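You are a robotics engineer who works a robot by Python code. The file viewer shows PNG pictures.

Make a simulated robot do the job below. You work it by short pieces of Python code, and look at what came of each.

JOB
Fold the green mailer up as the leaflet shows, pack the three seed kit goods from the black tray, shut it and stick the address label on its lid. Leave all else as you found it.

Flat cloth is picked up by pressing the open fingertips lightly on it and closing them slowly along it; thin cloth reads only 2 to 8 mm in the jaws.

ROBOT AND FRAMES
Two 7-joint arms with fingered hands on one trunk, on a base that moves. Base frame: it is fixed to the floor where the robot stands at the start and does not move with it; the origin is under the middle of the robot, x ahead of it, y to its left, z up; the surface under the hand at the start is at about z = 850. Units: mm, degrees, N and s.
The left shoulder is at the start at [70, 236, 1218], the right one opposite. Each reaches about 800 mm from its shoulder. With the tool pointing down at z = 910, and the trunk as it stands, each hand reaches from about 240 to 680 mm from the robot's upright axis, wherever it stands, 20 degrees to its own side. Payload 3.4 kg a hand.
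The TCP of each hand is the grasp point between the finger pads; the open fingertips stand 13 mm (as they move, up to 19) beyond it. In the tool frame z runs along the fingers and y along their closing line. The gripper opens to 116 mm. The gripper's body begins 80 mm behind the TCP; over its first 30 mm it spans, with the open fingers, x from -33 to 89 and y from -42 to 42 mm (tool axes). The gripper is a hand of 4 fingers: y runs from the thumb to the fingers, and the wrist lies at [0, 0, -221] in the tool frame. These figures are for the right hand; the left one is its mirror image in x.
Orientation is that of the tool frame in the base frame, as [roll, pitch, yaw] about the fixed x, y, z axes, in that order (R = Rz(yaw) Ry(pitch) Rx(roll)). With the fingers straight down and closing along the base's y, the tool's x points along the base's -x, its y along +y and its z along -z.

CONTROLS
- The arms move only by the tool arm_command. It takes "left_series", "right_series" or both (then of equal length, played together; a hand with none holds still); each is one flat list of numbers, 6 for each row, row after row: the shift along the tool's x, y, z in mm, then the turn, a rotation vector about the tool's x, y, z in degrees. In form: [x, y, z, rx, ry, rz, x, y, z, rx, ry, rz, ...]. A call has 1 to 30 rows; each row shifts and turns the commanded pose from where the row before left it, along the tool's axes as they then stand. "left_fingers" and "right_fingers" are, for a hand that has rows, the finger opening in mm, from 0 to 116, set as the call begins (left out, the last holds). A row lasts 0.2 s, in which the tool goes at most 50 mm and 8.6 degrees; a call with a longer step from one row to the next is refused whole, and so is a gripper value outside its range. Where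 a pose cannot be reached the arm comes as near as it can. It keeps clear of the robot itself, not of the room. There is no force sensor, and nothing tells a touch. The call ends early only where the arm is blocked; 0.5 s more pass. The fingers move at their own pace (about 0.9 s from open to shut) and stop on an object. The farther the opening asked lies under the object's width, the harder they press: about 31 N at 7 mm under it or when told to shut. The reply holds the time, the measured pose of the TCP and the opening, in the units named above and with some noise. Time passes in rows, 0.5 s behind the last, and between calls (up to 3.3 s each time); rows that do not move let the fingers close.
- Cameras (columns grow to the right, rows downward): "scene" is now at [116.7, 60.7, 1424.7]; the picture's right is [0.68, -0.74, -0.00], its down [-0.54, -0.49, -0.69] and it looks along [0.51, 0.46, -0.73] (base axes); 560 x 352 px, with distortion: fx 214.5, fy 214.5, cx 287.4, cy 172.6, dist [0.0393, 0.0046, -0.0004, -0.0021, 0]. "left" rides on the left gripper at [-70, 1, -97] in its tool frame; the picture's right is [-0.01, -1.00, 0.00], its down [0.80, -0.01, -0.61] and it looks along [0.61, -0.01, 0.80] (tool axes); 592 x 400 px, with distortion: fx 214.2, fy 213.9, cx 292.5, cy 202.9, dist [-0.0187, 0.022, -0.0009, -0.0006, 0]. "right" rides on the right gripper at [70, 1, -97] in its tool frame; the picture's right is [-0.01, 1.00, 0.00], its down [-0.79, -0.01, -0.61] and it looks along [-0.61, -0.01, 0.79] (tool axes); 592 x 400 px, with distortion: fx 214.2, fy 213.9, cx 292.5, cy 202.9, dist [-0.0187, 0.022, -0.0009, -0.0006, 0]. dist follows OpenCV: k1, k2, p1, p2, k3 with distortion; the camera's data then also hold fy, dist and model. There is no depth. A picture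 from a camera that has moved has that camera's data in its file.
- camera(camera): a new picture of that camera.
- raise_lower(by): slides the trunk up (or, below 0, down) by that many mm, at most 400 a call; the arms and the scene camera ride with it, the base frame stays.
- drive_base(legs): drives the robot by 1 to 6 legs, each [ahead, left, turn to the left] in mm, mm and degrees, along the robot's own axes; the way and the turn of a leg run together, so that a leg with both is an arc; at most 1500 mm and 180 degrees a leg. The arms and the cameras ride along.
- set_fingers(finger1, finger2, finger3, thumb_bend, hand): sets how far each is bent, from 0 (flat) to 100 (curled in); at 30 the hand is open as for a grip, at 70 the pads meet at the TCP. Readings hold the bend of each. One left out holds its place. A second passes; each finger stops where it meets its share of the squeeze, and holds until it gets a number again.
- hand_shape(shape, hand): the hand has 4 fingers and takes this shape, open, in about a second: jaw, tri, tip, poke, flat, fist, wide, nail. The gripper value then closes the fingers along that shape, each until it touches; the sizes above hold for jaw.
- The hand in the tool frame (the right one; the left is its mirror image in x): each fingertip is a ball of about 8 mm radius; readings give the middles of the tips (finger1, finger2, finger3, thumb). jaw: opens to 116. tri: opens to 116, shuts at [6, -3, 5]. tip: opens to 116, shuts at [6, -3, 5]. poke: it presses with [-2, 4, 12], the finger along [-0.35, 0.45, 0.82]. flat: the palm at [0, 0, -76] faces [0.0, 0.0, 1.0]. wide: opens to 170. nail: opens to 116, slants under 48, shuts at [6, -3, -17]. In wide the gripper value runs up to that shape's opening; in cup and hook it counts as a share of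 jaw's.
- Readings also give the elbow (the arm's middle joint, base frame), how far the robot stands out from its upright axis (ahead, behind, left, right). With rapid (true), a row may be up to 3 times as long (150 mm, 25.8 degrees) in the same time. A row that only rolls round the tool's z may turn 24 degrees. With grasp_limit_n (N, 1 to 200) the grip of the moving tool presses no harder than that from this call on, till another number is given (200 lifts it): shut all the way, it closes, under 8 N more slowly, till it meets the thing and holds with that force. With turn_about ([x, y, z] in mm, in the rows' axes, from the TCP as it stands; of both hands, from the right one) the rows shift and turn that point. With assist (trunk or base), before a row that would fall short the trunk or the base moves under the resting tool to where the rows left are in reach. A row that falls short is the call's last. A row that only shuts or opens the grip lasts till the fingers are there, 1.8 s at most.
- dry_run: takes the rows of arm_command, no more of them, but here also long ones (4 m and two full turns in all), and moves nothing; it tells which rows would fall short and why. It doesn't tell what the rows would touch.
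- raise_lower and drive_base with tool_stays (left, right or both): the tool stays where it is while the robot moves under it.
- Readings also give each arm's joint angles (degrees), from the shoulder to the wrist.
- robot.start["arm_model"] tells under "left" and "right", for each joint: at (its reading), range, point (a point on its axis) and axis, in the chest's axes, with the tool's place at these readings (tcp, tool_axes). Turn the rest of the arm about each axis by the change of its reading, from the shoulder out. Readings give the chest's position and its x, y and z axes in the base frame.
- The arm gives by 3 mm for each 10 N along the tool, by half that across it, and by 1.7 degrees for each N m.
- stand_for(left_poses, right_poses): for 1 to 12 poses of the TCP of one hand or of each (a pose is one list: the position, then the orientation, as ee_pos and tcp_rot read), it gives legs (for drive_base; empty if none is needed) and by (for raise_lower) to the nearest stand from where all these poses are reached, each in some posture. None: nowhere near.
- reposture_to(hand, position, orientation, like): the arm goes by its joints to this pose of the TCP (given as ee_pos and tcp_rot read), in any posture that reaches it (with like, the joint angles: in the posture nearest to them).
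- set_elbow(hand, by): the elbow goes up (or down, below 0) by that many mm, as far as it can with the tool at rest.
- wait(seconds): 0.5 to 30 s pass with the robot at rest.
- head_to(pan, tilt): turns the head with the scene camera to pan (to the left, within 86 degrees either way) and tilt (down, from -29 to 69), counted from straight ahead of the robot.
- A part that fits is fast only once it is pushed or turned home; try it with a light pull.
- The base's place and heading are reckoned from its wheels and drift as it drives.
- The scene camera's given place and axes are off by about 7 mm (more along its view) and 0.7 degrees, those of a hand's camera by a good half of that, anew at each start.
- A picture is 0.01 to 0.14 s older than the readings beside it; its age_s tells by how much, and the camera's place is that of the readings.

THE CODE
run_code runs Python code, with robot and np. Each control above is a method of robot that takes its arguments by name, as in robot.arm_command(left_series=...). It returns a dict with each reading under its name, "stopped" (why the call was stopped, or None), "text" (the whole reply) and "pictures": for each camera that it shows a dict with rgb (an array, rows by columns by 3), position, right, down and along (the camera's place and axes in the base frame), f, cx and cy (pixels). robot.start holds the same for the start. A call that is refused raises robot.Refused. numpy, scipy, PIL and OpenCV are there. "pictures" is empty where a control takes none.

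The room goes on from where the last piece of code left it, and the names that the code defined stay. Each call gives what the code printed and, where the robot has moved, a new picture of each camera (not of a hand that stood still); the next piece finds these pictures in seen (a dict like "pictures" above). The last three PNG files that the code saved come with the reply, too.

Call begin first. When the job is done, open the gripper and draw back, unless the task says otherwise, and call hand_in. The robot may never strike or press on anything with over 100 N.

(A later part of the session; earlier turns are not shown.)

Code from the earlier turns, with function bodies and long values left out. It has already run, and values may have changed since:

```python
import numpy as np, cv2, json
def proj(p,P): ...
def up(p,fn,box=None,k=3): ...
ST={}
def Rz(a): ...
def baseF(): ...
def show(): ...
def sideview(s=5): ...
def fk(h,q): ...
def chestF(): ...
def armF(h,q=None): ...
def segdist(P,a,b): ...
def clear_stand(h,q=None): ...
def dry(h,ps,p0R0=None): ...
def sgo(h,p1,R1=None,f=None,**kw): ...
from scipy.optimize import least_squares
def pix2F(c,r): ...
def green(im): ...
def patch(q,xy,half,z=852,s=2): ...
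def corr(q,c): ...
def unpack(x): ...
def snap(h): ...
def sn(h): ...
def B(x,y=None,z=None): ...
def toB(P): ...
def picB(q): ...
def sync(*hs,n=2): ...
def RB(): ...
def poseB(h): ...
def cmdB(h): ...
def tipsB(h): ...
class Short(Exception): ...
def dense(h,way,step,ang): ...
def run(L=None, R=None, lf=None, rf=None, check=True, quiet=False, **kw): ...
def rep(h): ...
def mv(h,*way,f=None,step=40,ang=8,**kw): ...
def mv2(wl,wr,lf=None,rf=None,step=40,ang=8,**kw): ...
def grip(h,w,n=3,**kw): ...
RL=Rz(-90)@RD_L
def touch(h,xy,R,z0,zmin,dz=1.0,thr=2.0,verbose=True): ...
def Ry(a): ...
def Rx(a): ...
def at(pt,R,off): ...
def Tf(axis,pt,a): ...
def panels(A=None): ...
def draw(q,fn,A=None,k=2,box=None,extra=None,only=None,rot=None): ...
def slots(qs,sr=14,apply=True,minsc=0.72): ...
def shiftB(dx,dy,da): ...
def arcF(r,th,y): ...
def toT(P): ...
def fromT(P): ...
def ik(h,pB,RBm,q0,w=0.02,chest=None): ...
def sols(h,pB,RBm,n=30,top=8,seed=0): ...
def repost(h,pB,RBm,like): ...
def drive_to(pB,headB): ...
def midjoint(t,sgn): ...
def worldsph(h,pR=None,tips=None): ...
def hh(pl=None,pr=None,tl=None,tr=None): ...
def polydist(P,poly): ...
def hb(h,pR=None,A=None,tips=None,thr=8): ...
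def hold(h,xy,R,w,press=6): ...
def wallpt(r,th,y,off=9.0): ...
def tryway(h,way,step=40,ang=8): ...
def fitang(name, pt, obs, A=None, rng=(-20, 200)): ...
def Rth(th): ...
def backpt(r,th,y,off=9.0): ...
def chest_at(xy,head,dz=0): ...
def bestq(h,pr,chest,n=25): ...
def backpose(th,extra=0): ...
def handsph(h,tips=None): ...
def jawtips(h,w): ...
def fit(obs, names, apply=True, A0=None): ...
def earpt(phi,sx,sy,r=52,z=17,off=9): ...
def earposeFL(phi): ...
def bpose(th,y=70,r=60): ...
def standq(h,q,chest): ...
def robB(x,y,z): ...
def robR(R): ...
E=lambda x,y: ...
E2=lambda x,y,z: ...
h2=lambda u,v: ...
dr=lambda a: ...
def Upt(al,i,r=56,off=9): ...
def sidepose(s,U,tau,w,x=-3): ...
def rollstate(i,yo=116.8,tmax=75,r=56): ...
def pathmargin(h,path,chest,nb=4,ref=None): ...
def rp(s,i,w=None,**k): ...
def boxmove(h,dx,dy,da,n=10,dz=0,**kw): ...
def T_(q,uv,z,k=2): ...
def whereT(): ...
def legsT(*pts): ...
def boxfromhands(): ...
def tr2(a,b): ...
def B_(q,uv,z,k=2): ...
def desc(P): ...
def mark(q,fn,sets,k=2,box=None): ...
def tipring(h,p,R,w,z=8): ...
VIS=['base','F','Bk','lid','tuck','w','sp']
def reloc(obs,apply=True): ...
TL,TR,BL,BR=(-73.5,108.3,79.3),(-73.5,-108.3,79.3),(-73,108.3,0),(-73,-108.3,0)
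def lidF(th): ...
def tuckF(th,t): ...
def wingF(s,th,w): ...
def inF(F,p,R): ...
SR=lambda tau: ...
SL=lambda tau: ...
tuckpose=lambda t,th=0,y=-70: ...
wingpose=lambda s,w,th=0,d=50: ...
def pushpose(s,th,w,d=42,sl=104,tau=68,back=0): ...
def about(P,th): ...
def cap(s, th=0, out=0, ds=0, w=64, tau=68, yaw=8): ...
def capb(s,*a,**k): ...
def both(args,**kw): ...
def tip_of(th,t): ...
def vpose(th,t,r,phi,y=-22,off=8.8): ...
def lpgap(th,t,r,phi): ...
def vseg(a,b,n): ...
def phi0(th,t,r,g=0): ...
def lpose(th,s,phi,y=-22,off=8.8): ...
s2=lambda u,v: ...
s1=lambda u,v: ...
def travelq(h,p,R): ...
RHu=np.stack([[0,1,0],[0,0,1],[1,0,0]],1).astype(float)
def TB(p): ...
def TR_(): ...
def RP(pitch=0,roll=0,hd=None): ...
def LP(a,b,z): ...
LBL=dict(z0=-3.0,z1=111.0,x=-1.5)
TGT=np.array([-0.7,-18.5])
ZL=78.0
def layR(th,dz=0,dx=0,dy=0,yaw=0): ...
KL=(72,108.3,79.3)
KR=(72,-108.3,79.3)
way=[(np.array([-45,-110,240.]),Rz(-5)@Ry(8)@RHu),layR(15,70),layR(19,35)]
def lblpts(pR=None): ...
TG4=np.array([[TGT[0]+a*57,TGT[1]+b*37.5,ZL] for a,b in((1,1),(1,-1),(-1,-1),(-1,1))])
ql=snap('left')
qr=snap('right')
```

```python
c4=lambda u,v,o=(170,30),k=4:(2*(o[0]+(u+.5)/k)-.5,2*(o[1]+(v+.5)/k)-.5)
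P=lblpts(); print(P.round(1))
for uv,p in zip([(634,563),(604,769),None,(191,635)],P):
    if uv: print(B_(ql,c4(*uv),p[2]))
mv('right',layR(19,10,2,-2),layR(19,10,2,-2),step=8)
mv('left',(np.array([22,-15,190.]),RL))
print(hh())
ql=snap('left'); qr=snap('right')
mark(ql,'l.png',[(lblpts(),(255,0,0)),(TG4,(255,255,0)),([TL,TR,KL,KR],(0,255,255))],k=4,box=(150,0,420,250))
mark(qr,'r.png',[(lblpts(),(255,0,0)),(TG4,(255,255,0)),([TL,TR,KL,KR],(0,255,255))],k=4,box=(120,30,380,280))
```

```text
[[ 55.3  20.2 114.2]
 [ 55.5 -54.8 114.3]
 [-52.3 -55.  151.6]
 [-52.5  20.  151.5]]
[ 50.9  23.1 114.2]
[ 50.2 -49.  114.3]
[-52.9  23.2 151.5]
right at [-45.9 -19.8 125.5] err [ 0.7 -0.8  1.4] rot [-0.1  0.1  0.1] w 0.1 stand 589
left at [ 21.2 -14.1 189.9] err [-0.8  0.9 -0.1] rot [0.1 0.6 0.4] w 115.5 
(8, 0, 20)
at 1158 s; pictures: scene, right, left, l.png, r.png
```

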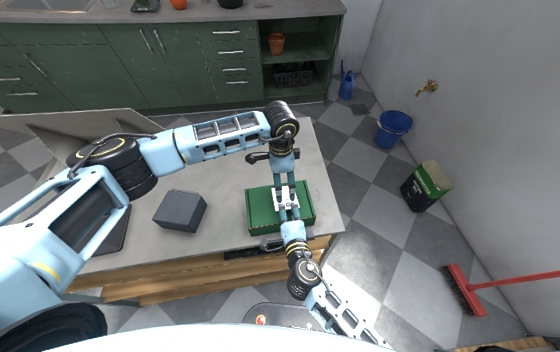

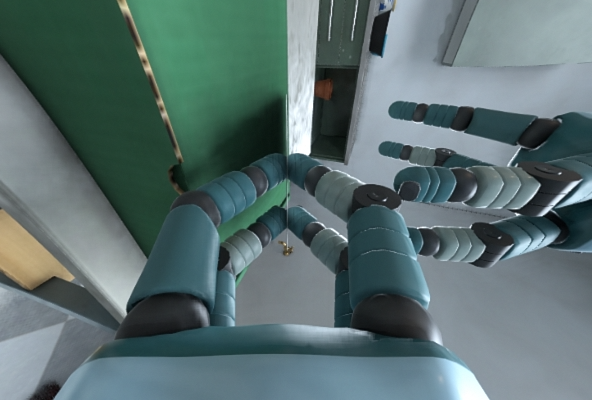

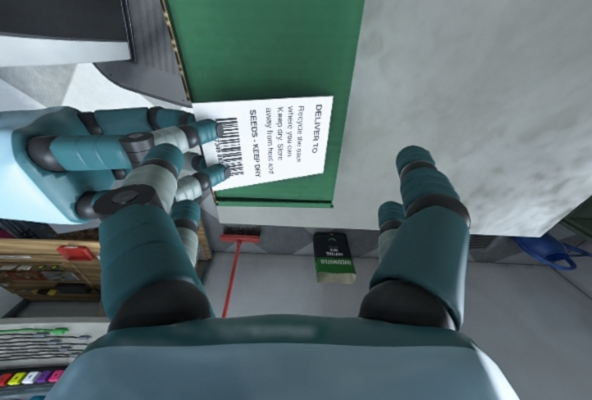

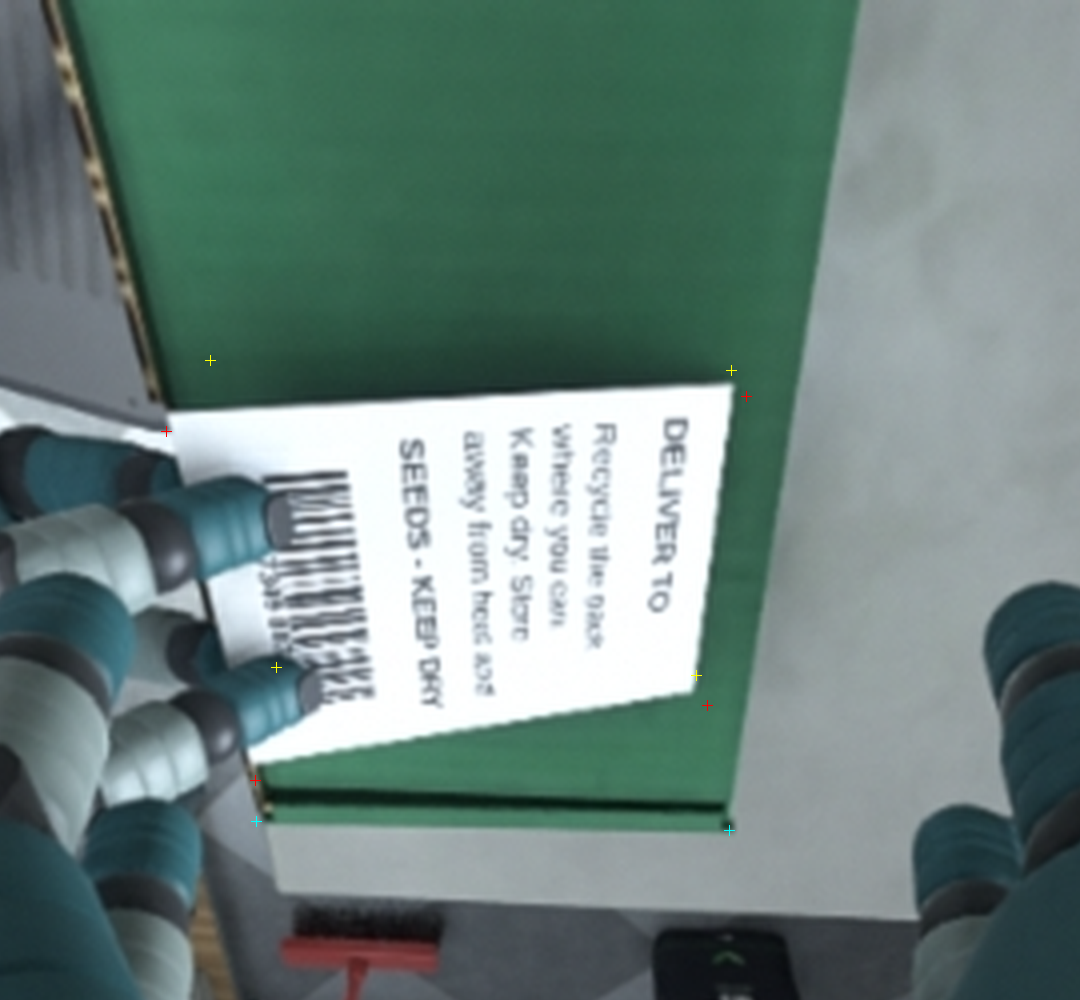

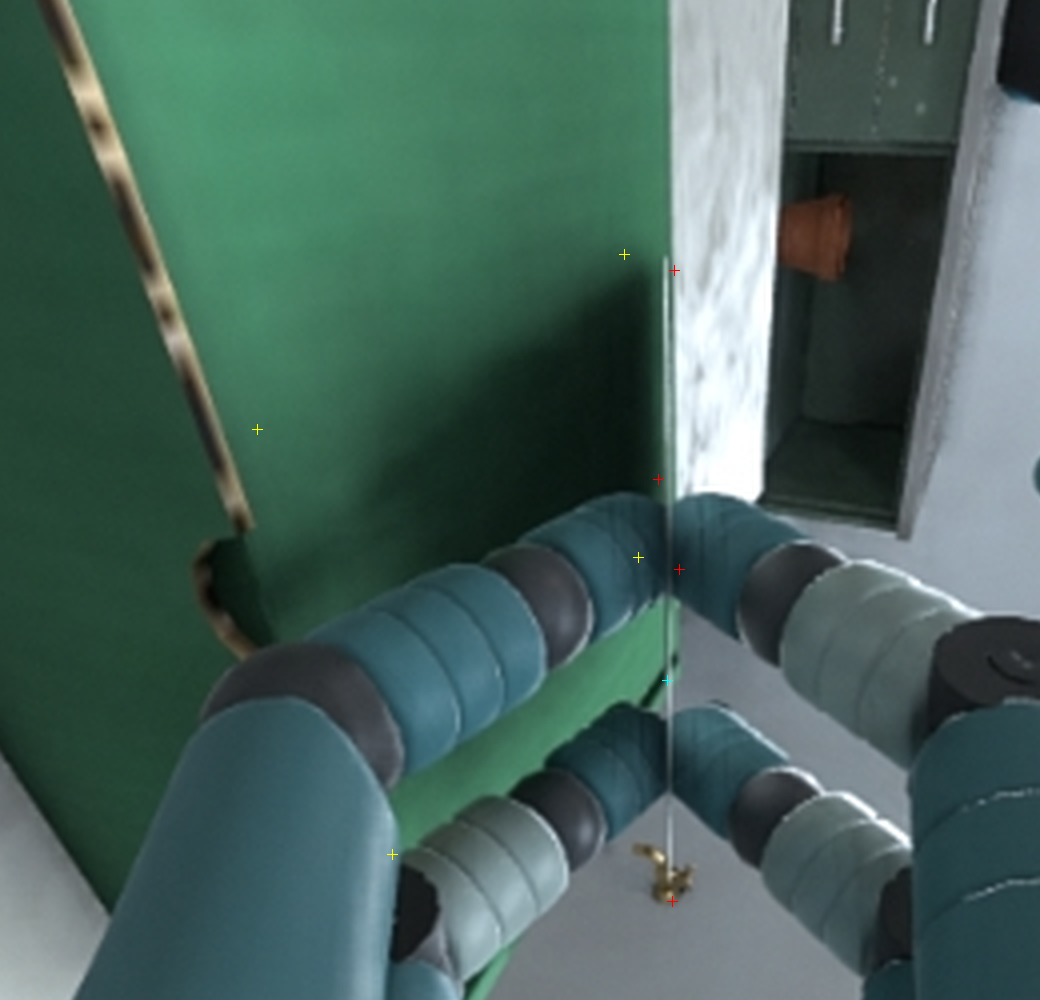

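```python
P=lblpts(); uvs=[c4(*uv,o=(150,0)) for uv in [(734,383),(693,691),(250,765),(168,412)]]
for sc in (1.0,0.987,0.97):
    c=P.mean(0)
    def f(x):
        Q=((P-c)*[sc*0.99,sc,sc*0.99])@Rz(x[3]).T+c+x[:3]
        return (proj(ql,B(Q))-np.array([h2(*uv) for uv in uvs])).ravel()
    s=least_squares(f,[0,0,0,0]); print(sc,s.x.round(1),s.fun.round(1),'centre',(c+s.x[:3]).round(1))
print('box corners',B_(ql,c4(730,830,o=(150,0)),79.3),B_(ql,c4(262,823,o=(150,0)),79.3))
print('hinge edge',B_(ql,c4(858,5,o=(150,0)),79.3),B_(ql,c4(765,600,o=(150,0)),79.3),'front',B_(ql,c4(45,5,o=(150,0)),79.3),B_(ql,c4(150,400,o=(150,0)),79.3))
mv('left',(np.array([40,-15,200.]),RL),f=0,grasp_limit_n=16); grip('left',0,n=3)
print(hh(), np.round(ST['left_fingertips'],1))
```

```text
1.0 [-2.   1.7 -4.3 -0.4] [-0.2  0.3  0.6  0.5  0.5 -0.9 -0.6  0.1] centre [  2.5 -19.8 103.5]
0.987 [-1.7  2.7 -1.9 -0.4] [-0.2  0.3  0.6  0.5  0.5 -0.9 -0.6  0.1] centre [  2.8 -18.8 105.8]
0.97 [-1.4  4.   1.2 -0.4] [-0.2  0.3  0.6  0.5  0.5 -0.9 -0.6  0.1] centre [  3.2 -17.5 108.9]
box corners [  72.2 -108.3   79.3] [ -71.8 -109.    79.3]
hinge edge [70.8 76.7 79.3] [ 71.5 -33.4  79.3] front [-72.   73.7  79.3] [-72.5  10.8  79.3]
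left at [ 39.  -14.8 199.5] err [-1.   0.2 -0.5] rot [-0.   0.6  0.4] w 98.4 
left at [ 38.9 -15.  199.5] err [-1.1  0.  -0.5] rot [-0.   0.5  0.4] w 55.5 
(53, 1, 21) [[-19.1  35.8   5.5]
 [ 19.7  39.1   5.1]
 [ 19.1 -40.9   5.3]
 [-19.5 -31.2   4.8]]
at 1161 s; pictures: scene, left
```

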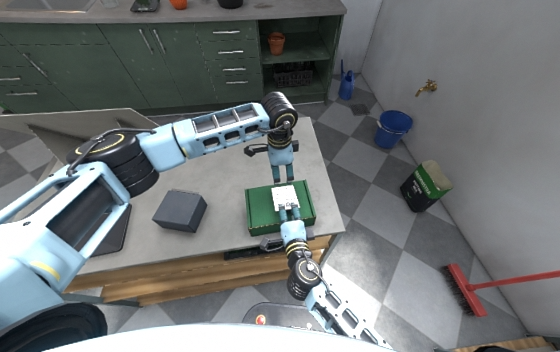

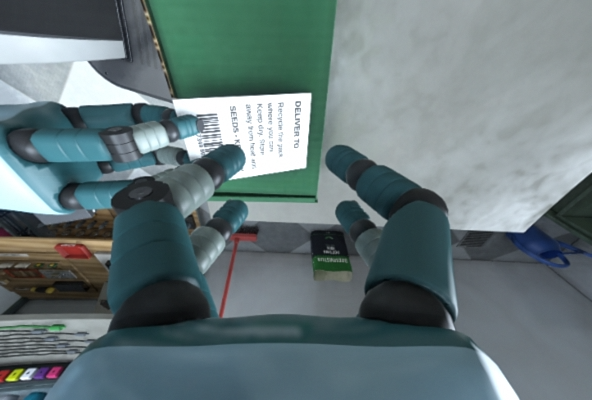

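```python
grip('left',0,n=6)
print(np.round(ST['left_fingertips'],1))
mv2([(np.array([53,-19,135.]),RL)],[layR(19,4,2,-2,0.4)],step=10)
grip('right',0,n=1)
print(hh(), hb('right',thr=14))
ql=snap('left'); qr=snap('right')
mark(ql,'l.png',[(lblpts(),(255,0,0)),(TG4,(255,255,0)),([TL,TR,KL,KR],(0,255,255))],k=3,box=(30,0,420,270))
mark(qr,'r.png',[(lblpts(),(255,0,0)),(TG4,(255,255,0)),([TL,TR,KL,KR],(0,255,255))],k=5,box=(170,50,380,260))
```

```text
left at [ 38.9 -15.  199.4] err [-1.1  0.  -0.6] rot [-0.   0.5  0.4] w 0.0 
[[-18.    5.7   4.7]
 [ 18.9   4.    3.8]
 [ 19.8  -5.8   3.9]
 [-19.3  -3.4   3.9]]
left at [ 53.3 -19.3 134.4] err [ 0.3 -0.3 -0.6] rot [-0.   0.6  0.4] w 0.0 
right at [-46.6 -19.8 119.6] err [ 0.  -0.1  1.5] rot [-0.   0.1  0.1] w 0.1 stand 592
right at [-46.6 -19.7 119.6] err [0.  0.  1.5] rot [-0.   0.1  0.1] w 0.1 stand 592
(56, 20, 20) F:11(22) lid:14(22) tuck:14(22)
at 1166 s; pictures: scene, right, left, l.png, r.png
```

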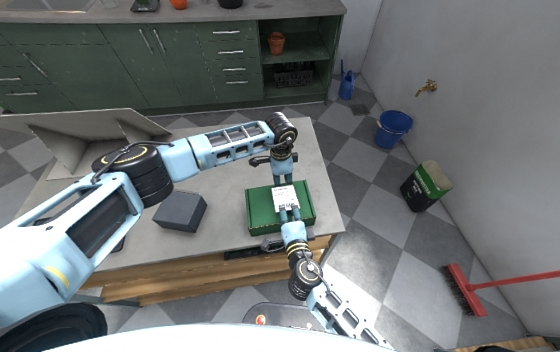

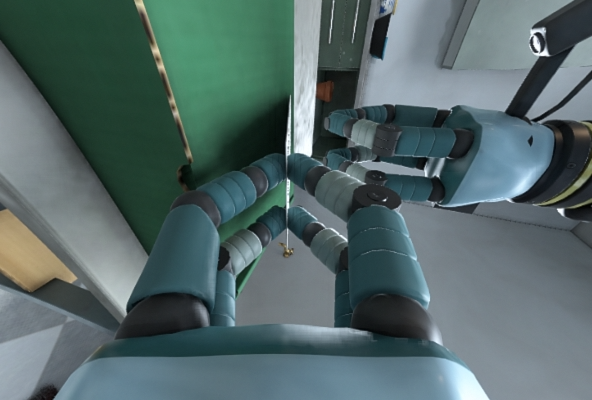

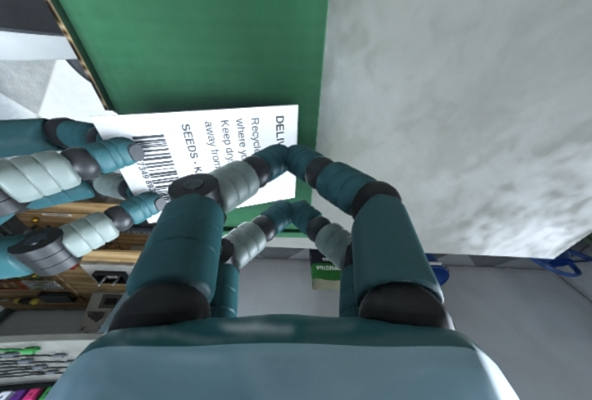

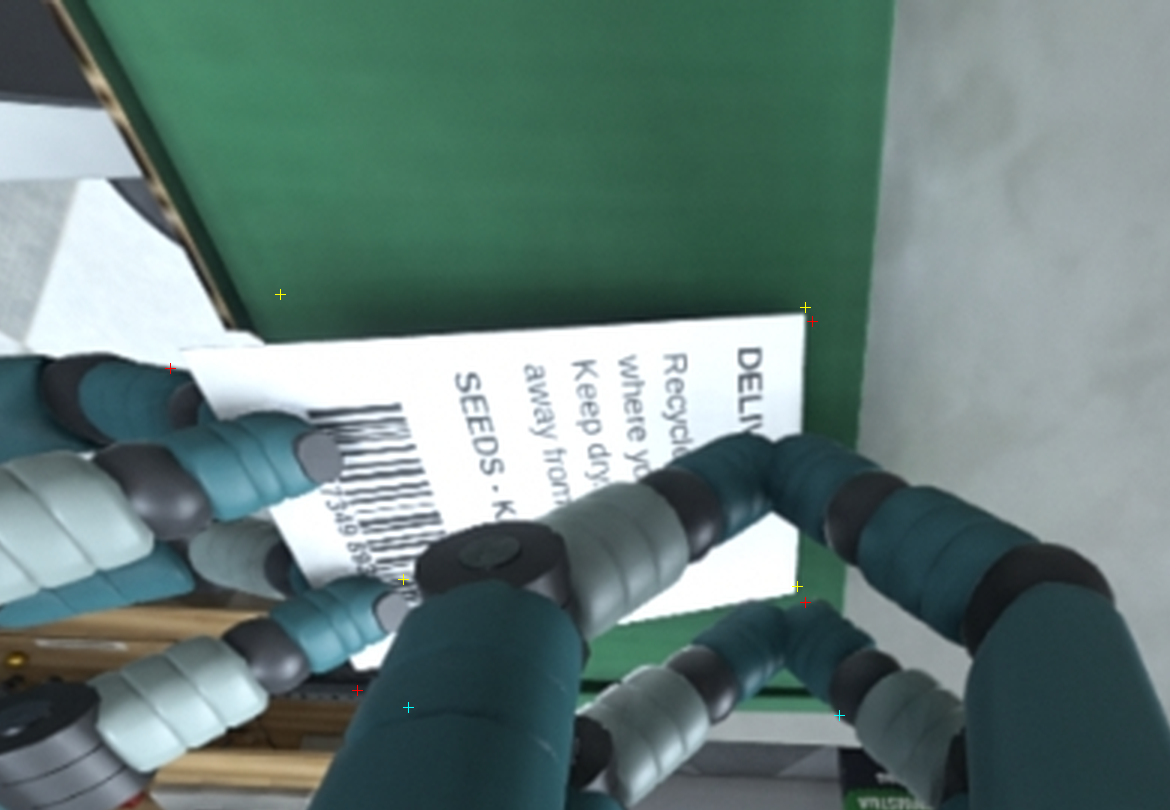

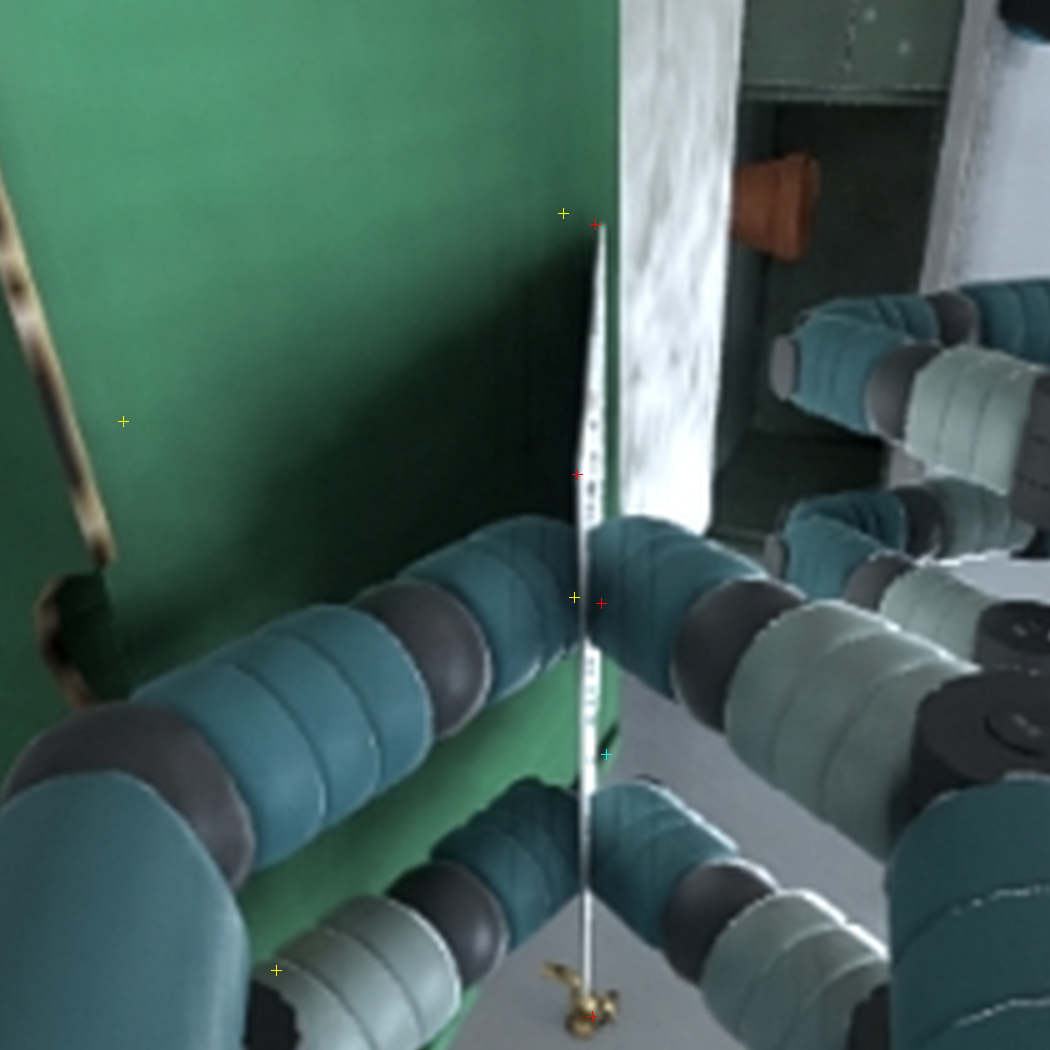

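```python
mv('left',(np.array([51,-19,108.]),RL),step=8)
mv('left',(np.array([51,-19,102.]),RL),(np.array([51,-19,102.]),RL),step=3)
print(np.round(ST['left_fingertips'],1))
ql=snap('left'); qr=snap('right')
up(ql,'l.png',k=3,box=(30,0,420,270)); up(qr,'r.png',k=8,box=(230,70,360,200))
```

```text
left at [ 50.4 -18.6 107.8] err [-0.6  0.4 -0.2] rot [-0.   0.5  0.4] w 0.0 
left at [ 50.4 -19.6 102.5] err [-0.6 -0.6  0.5] rot [-0.   0.5  0.4] w 0.0 
[[-18.    5.7   4.7]
 [ 18.9   4.    3.8]
 [ 19.8  -5.8   3.9]
 [-19.3  -3.4   3.9]]
at 1168 s; pictures: scene, left, l.png, r.png
```

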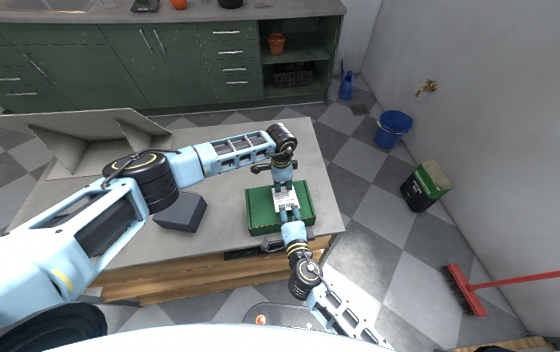

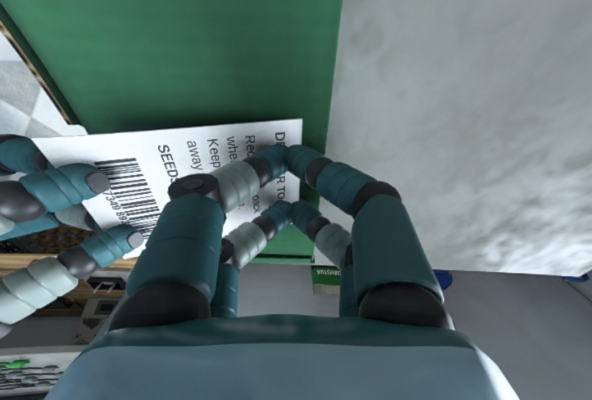

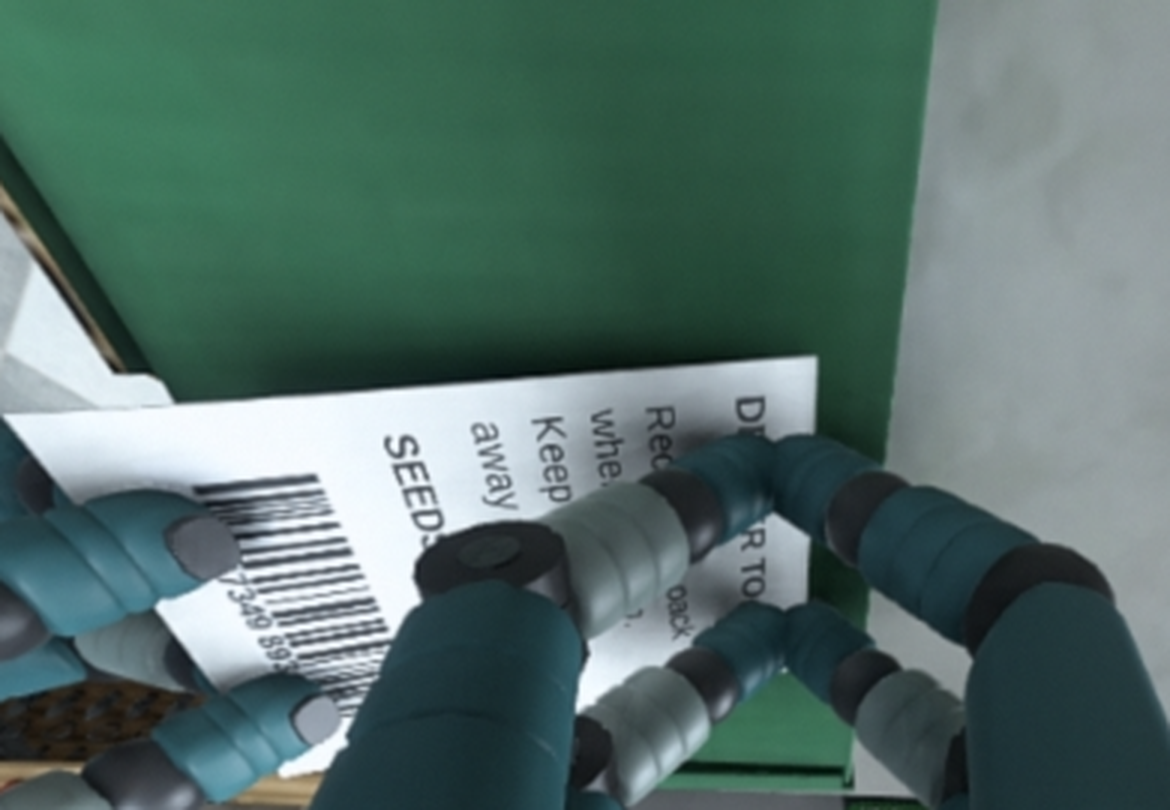

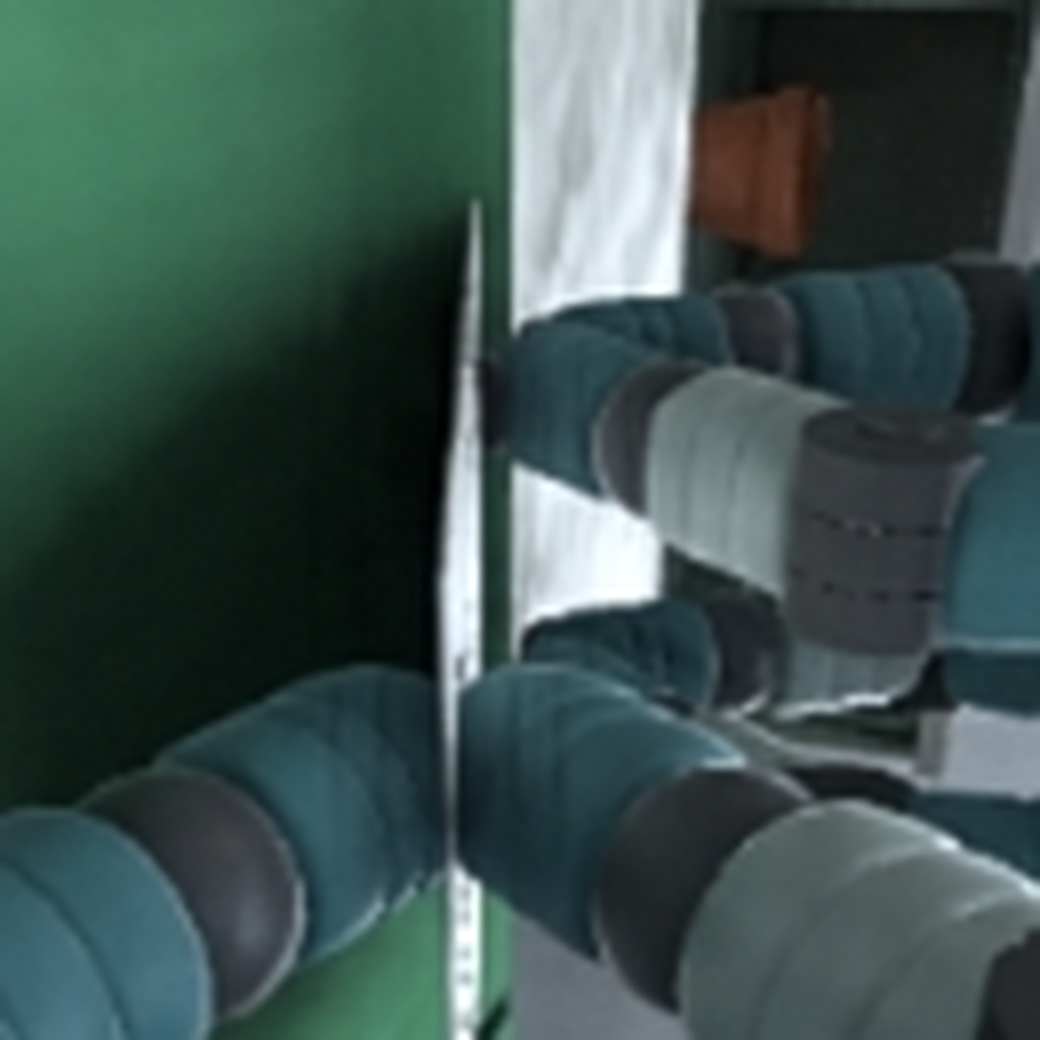

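```python
mv('left',(np.array([51,-19,99.5]),RL),(np.array([51,-19,99.5]),RL),step=2)
print(np.round(ST['left_fingertips'],1))
grip('right',8,n=4)
print(np.round(ST['right_fingertips'],1),hb('right',thr=14))
ql=snap('left'); qr=snap('right')
up(ql,'l.png',k=3,box=(0,0,420,270)); up(qr,'r.png',k=5,box=(170,50,380,260))
```

```text
left at [ 50.5 -19.9 101.1] err [-0.5 -0.9  1.6] rot [0.1 0.5 0.4] w 0.0 
[[-19.5   5.2   5.4]
 [ 18.9   4.    3.8]
 [ 19.8  -5.8   3.9]
 [-19.3  -3.4   3.9]]
right at [-46.9 -19.7 119.5] err [-0.3 -0.   1.4] rot [-0.1  0.2  0.1] w 7.8 stand 592
[[ 18.5  11.5   4.6]
 [-19.1  11.    3.5]
 [-19.3 -11.9   4. ]
 [ 16.8 -11.    3.6]] F:8(22) lid:10(22) tuck:10(22)
at 1170 s; pictures: scene, right, l.png, r.png
```

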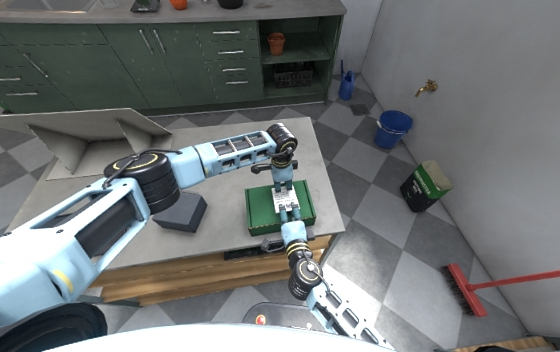

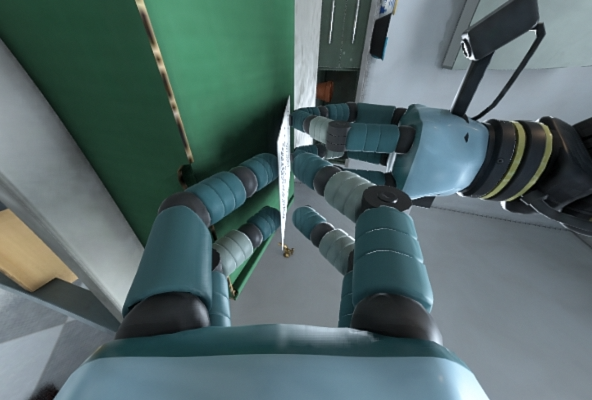

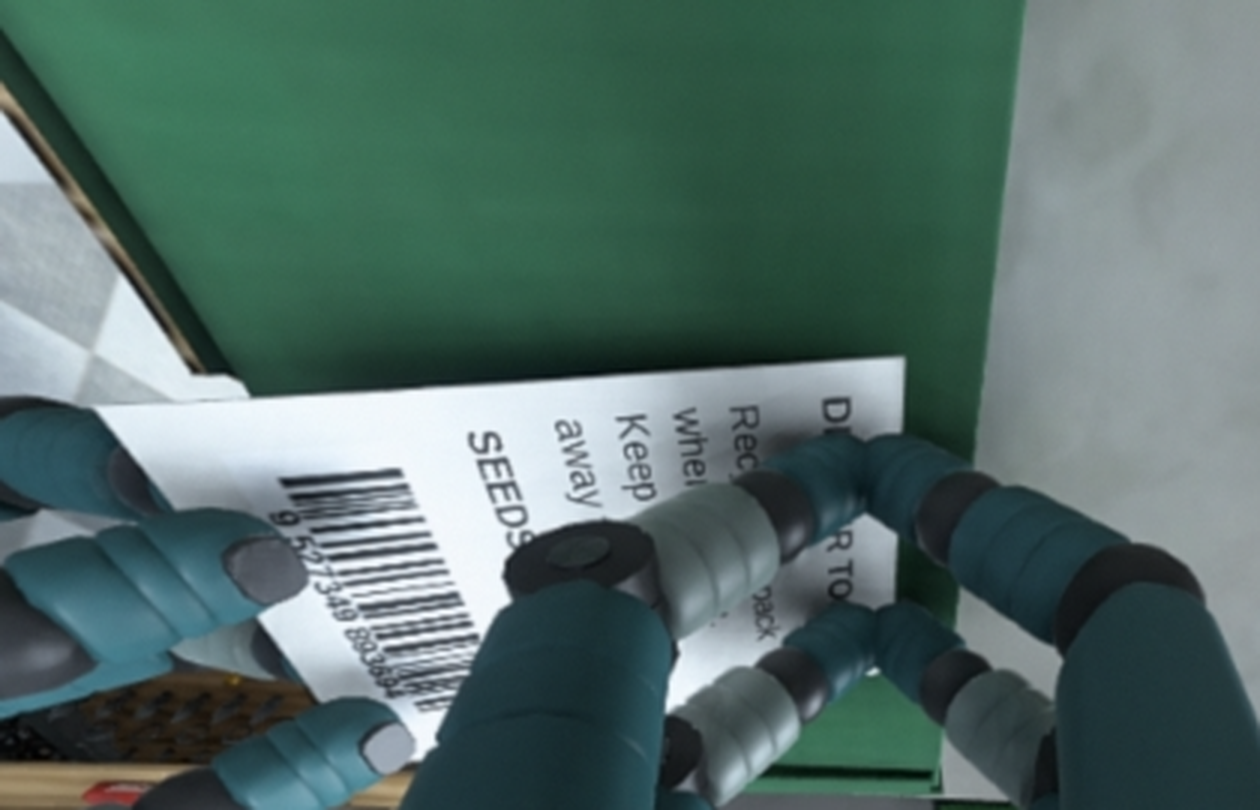

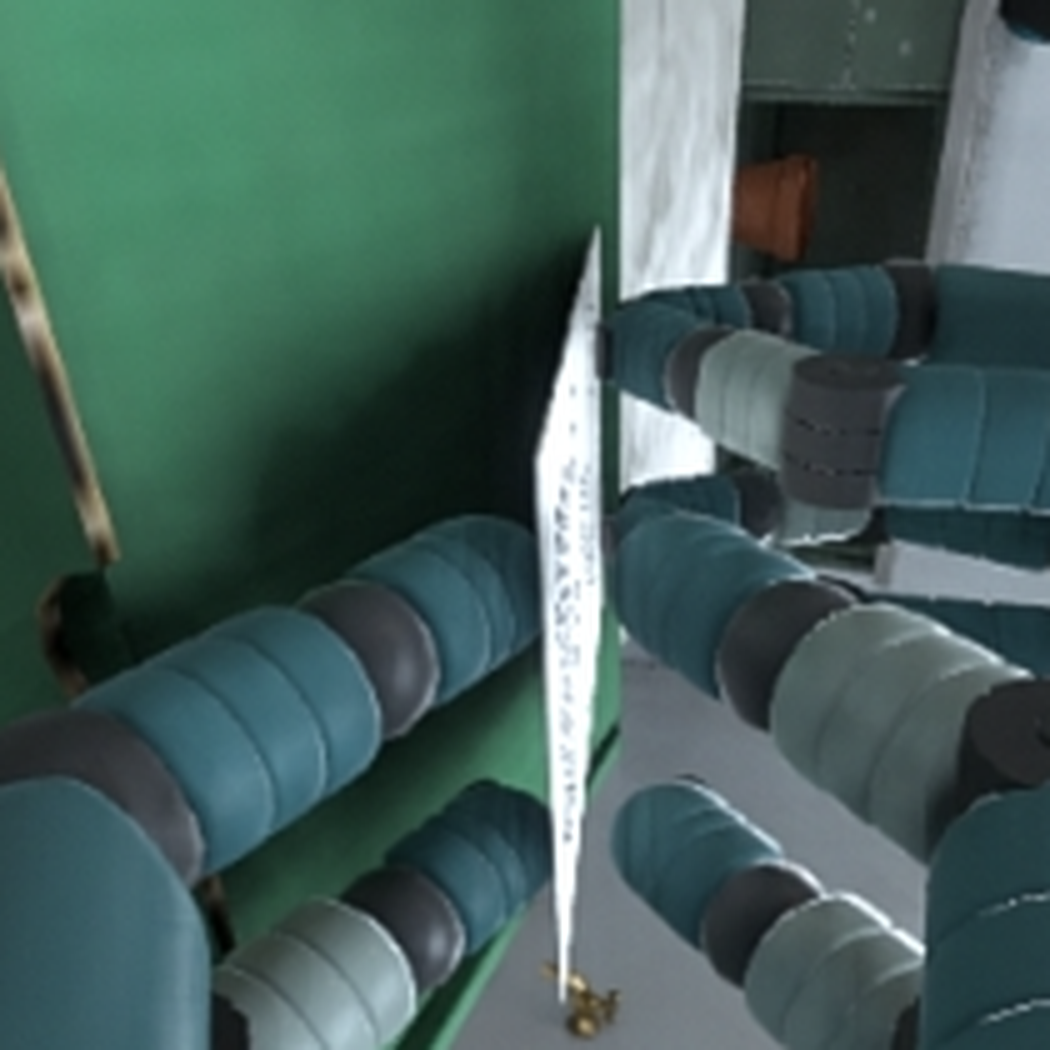

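```python
pr,Rr=cmdB('right')
Ls=[];Rs=[]
for i in range(1,15):
    d=2.2*i
    Rs.append((pr+[-d,0,-min(2,d*0.2)],Rr)); Ls.append((np.array([51,-19,99.5-np.clip((d-8)*0.17,0,2.5)]),RL))
run(L=Ls,R=Rs)
ql=snap('left'); qr=snap('right')
mark(ql,'l.png',[(TG4,(255,0,0)),([TL,TR,KL,KR],(0,255,255))],k=3,box=(0,0,420,290)); up(qr,'r.png',k=4,box=(130,40,380,280))
```

```text
left at [ 50.2 -18.8  98.4] err [-0.8  0.2  1.4] rot [0.1 0.4 0.4] w 0.0 
right at [-77.2 -19.9 117.1] err [ 0.2 -0.2  1. ] rot [-0.1  0.2  0.1] w 7.8 stand 613
at 1173 s; pictures: scene, right, left, l.png, r.png
```

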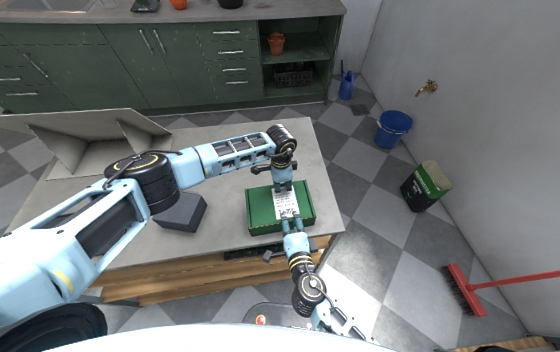

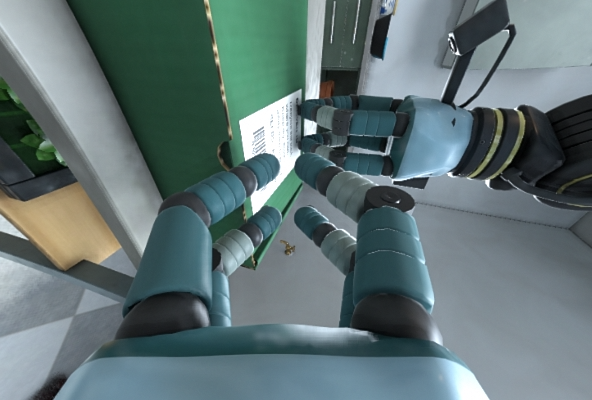

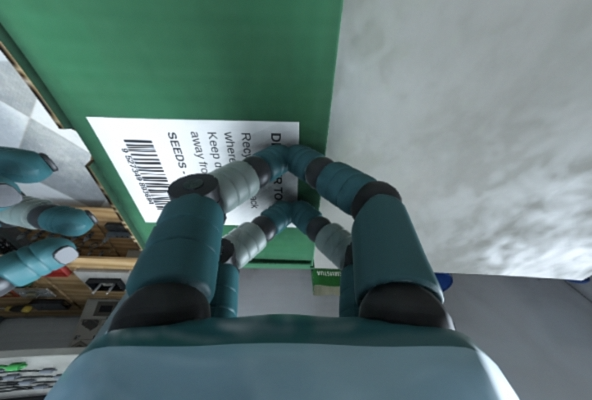

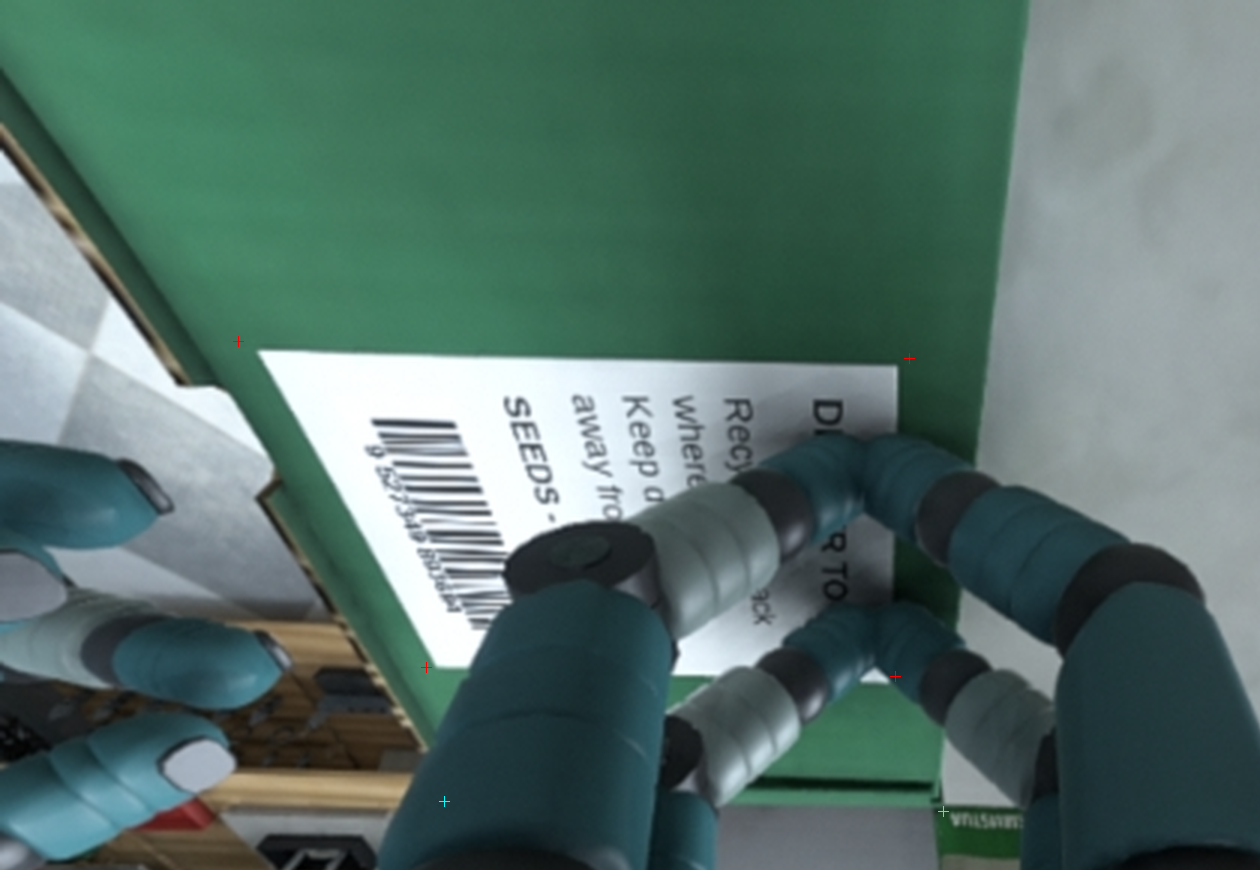

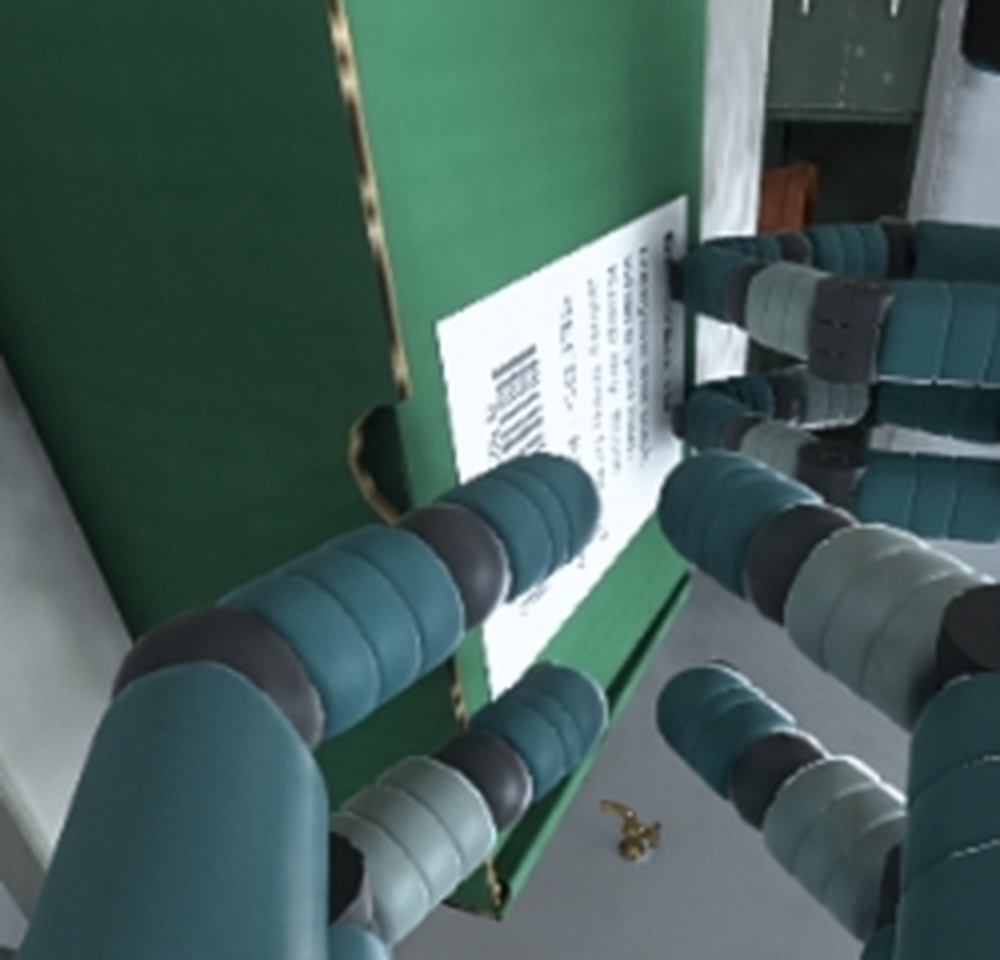

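```python
pr,Rr=cmdB('right')
mv('right',(pr+[-15,-10,8],Rr),(pr+[-25,-90,10],Rz(12)@Rr),step=15,ang=4)
def press(x,z,y=-19,n=4,ztop=108):
    mv('left',(np.array([cmdB('left')[0][0],cmdB('left')[0][1],ztop]),RL),(np.array([x,y,ztop]),RL),(np.array([x,y,101.]),RL),step=10,quiet=True)
    mv('left',(np.array([x,y,z]),RL),*[(np.array([x,y,z]),RL)]*n,step=2)
    print('   tips',np.round(ST['left_fingertips'],1).tolist(), hh())
mv('left',(np.array([50,-19,95.]),RL),*[(np.array([50,-19,95.]),RL)]*3,step=2)
press(25,94)
press(0,93)
qr=snap('right'); up(qr,'r.png',k=2); ql=snap('left'); up(ql,'l.png',k=2)
```

```text
right at [-102.7 -109.9  127.8] err [-0.3 -0.2  1.7] rot [ 0.  -0.1 -0.2] w 7.8 stand 703
left at [ 50.  -19.1  98.2] err [-0.  -0.1  3.2] rot [0.3 0.3 0.4] w 0.0 
left at [ 24.1 -19.5  96.5] err [-0.9 -0.5  2.5] rot [0.2 0.3 0.4] w 0.0 
   tips [[-19.0, 5.6, 5.0], [18.9, 4.0, 3.8], [19.8, -5.8, 3.9], [-19.3, -3.4, 3.9]] (83, 11, 0)
left at [  0.5 -21.2  95.7] err [ 0.5 -2.2  2.7] rot [0.2 0.4 0.4] w 0.0 
   tips [[-19.2, 6.6, 4.5], [18.9, 4.0, 3.8], [19.8, -5.8, 3.9], [-19.3, -3.4, 3.9]] (63, 11, 0)
at 1184 s; pictures: scene, right, left, r.png, l.png
```

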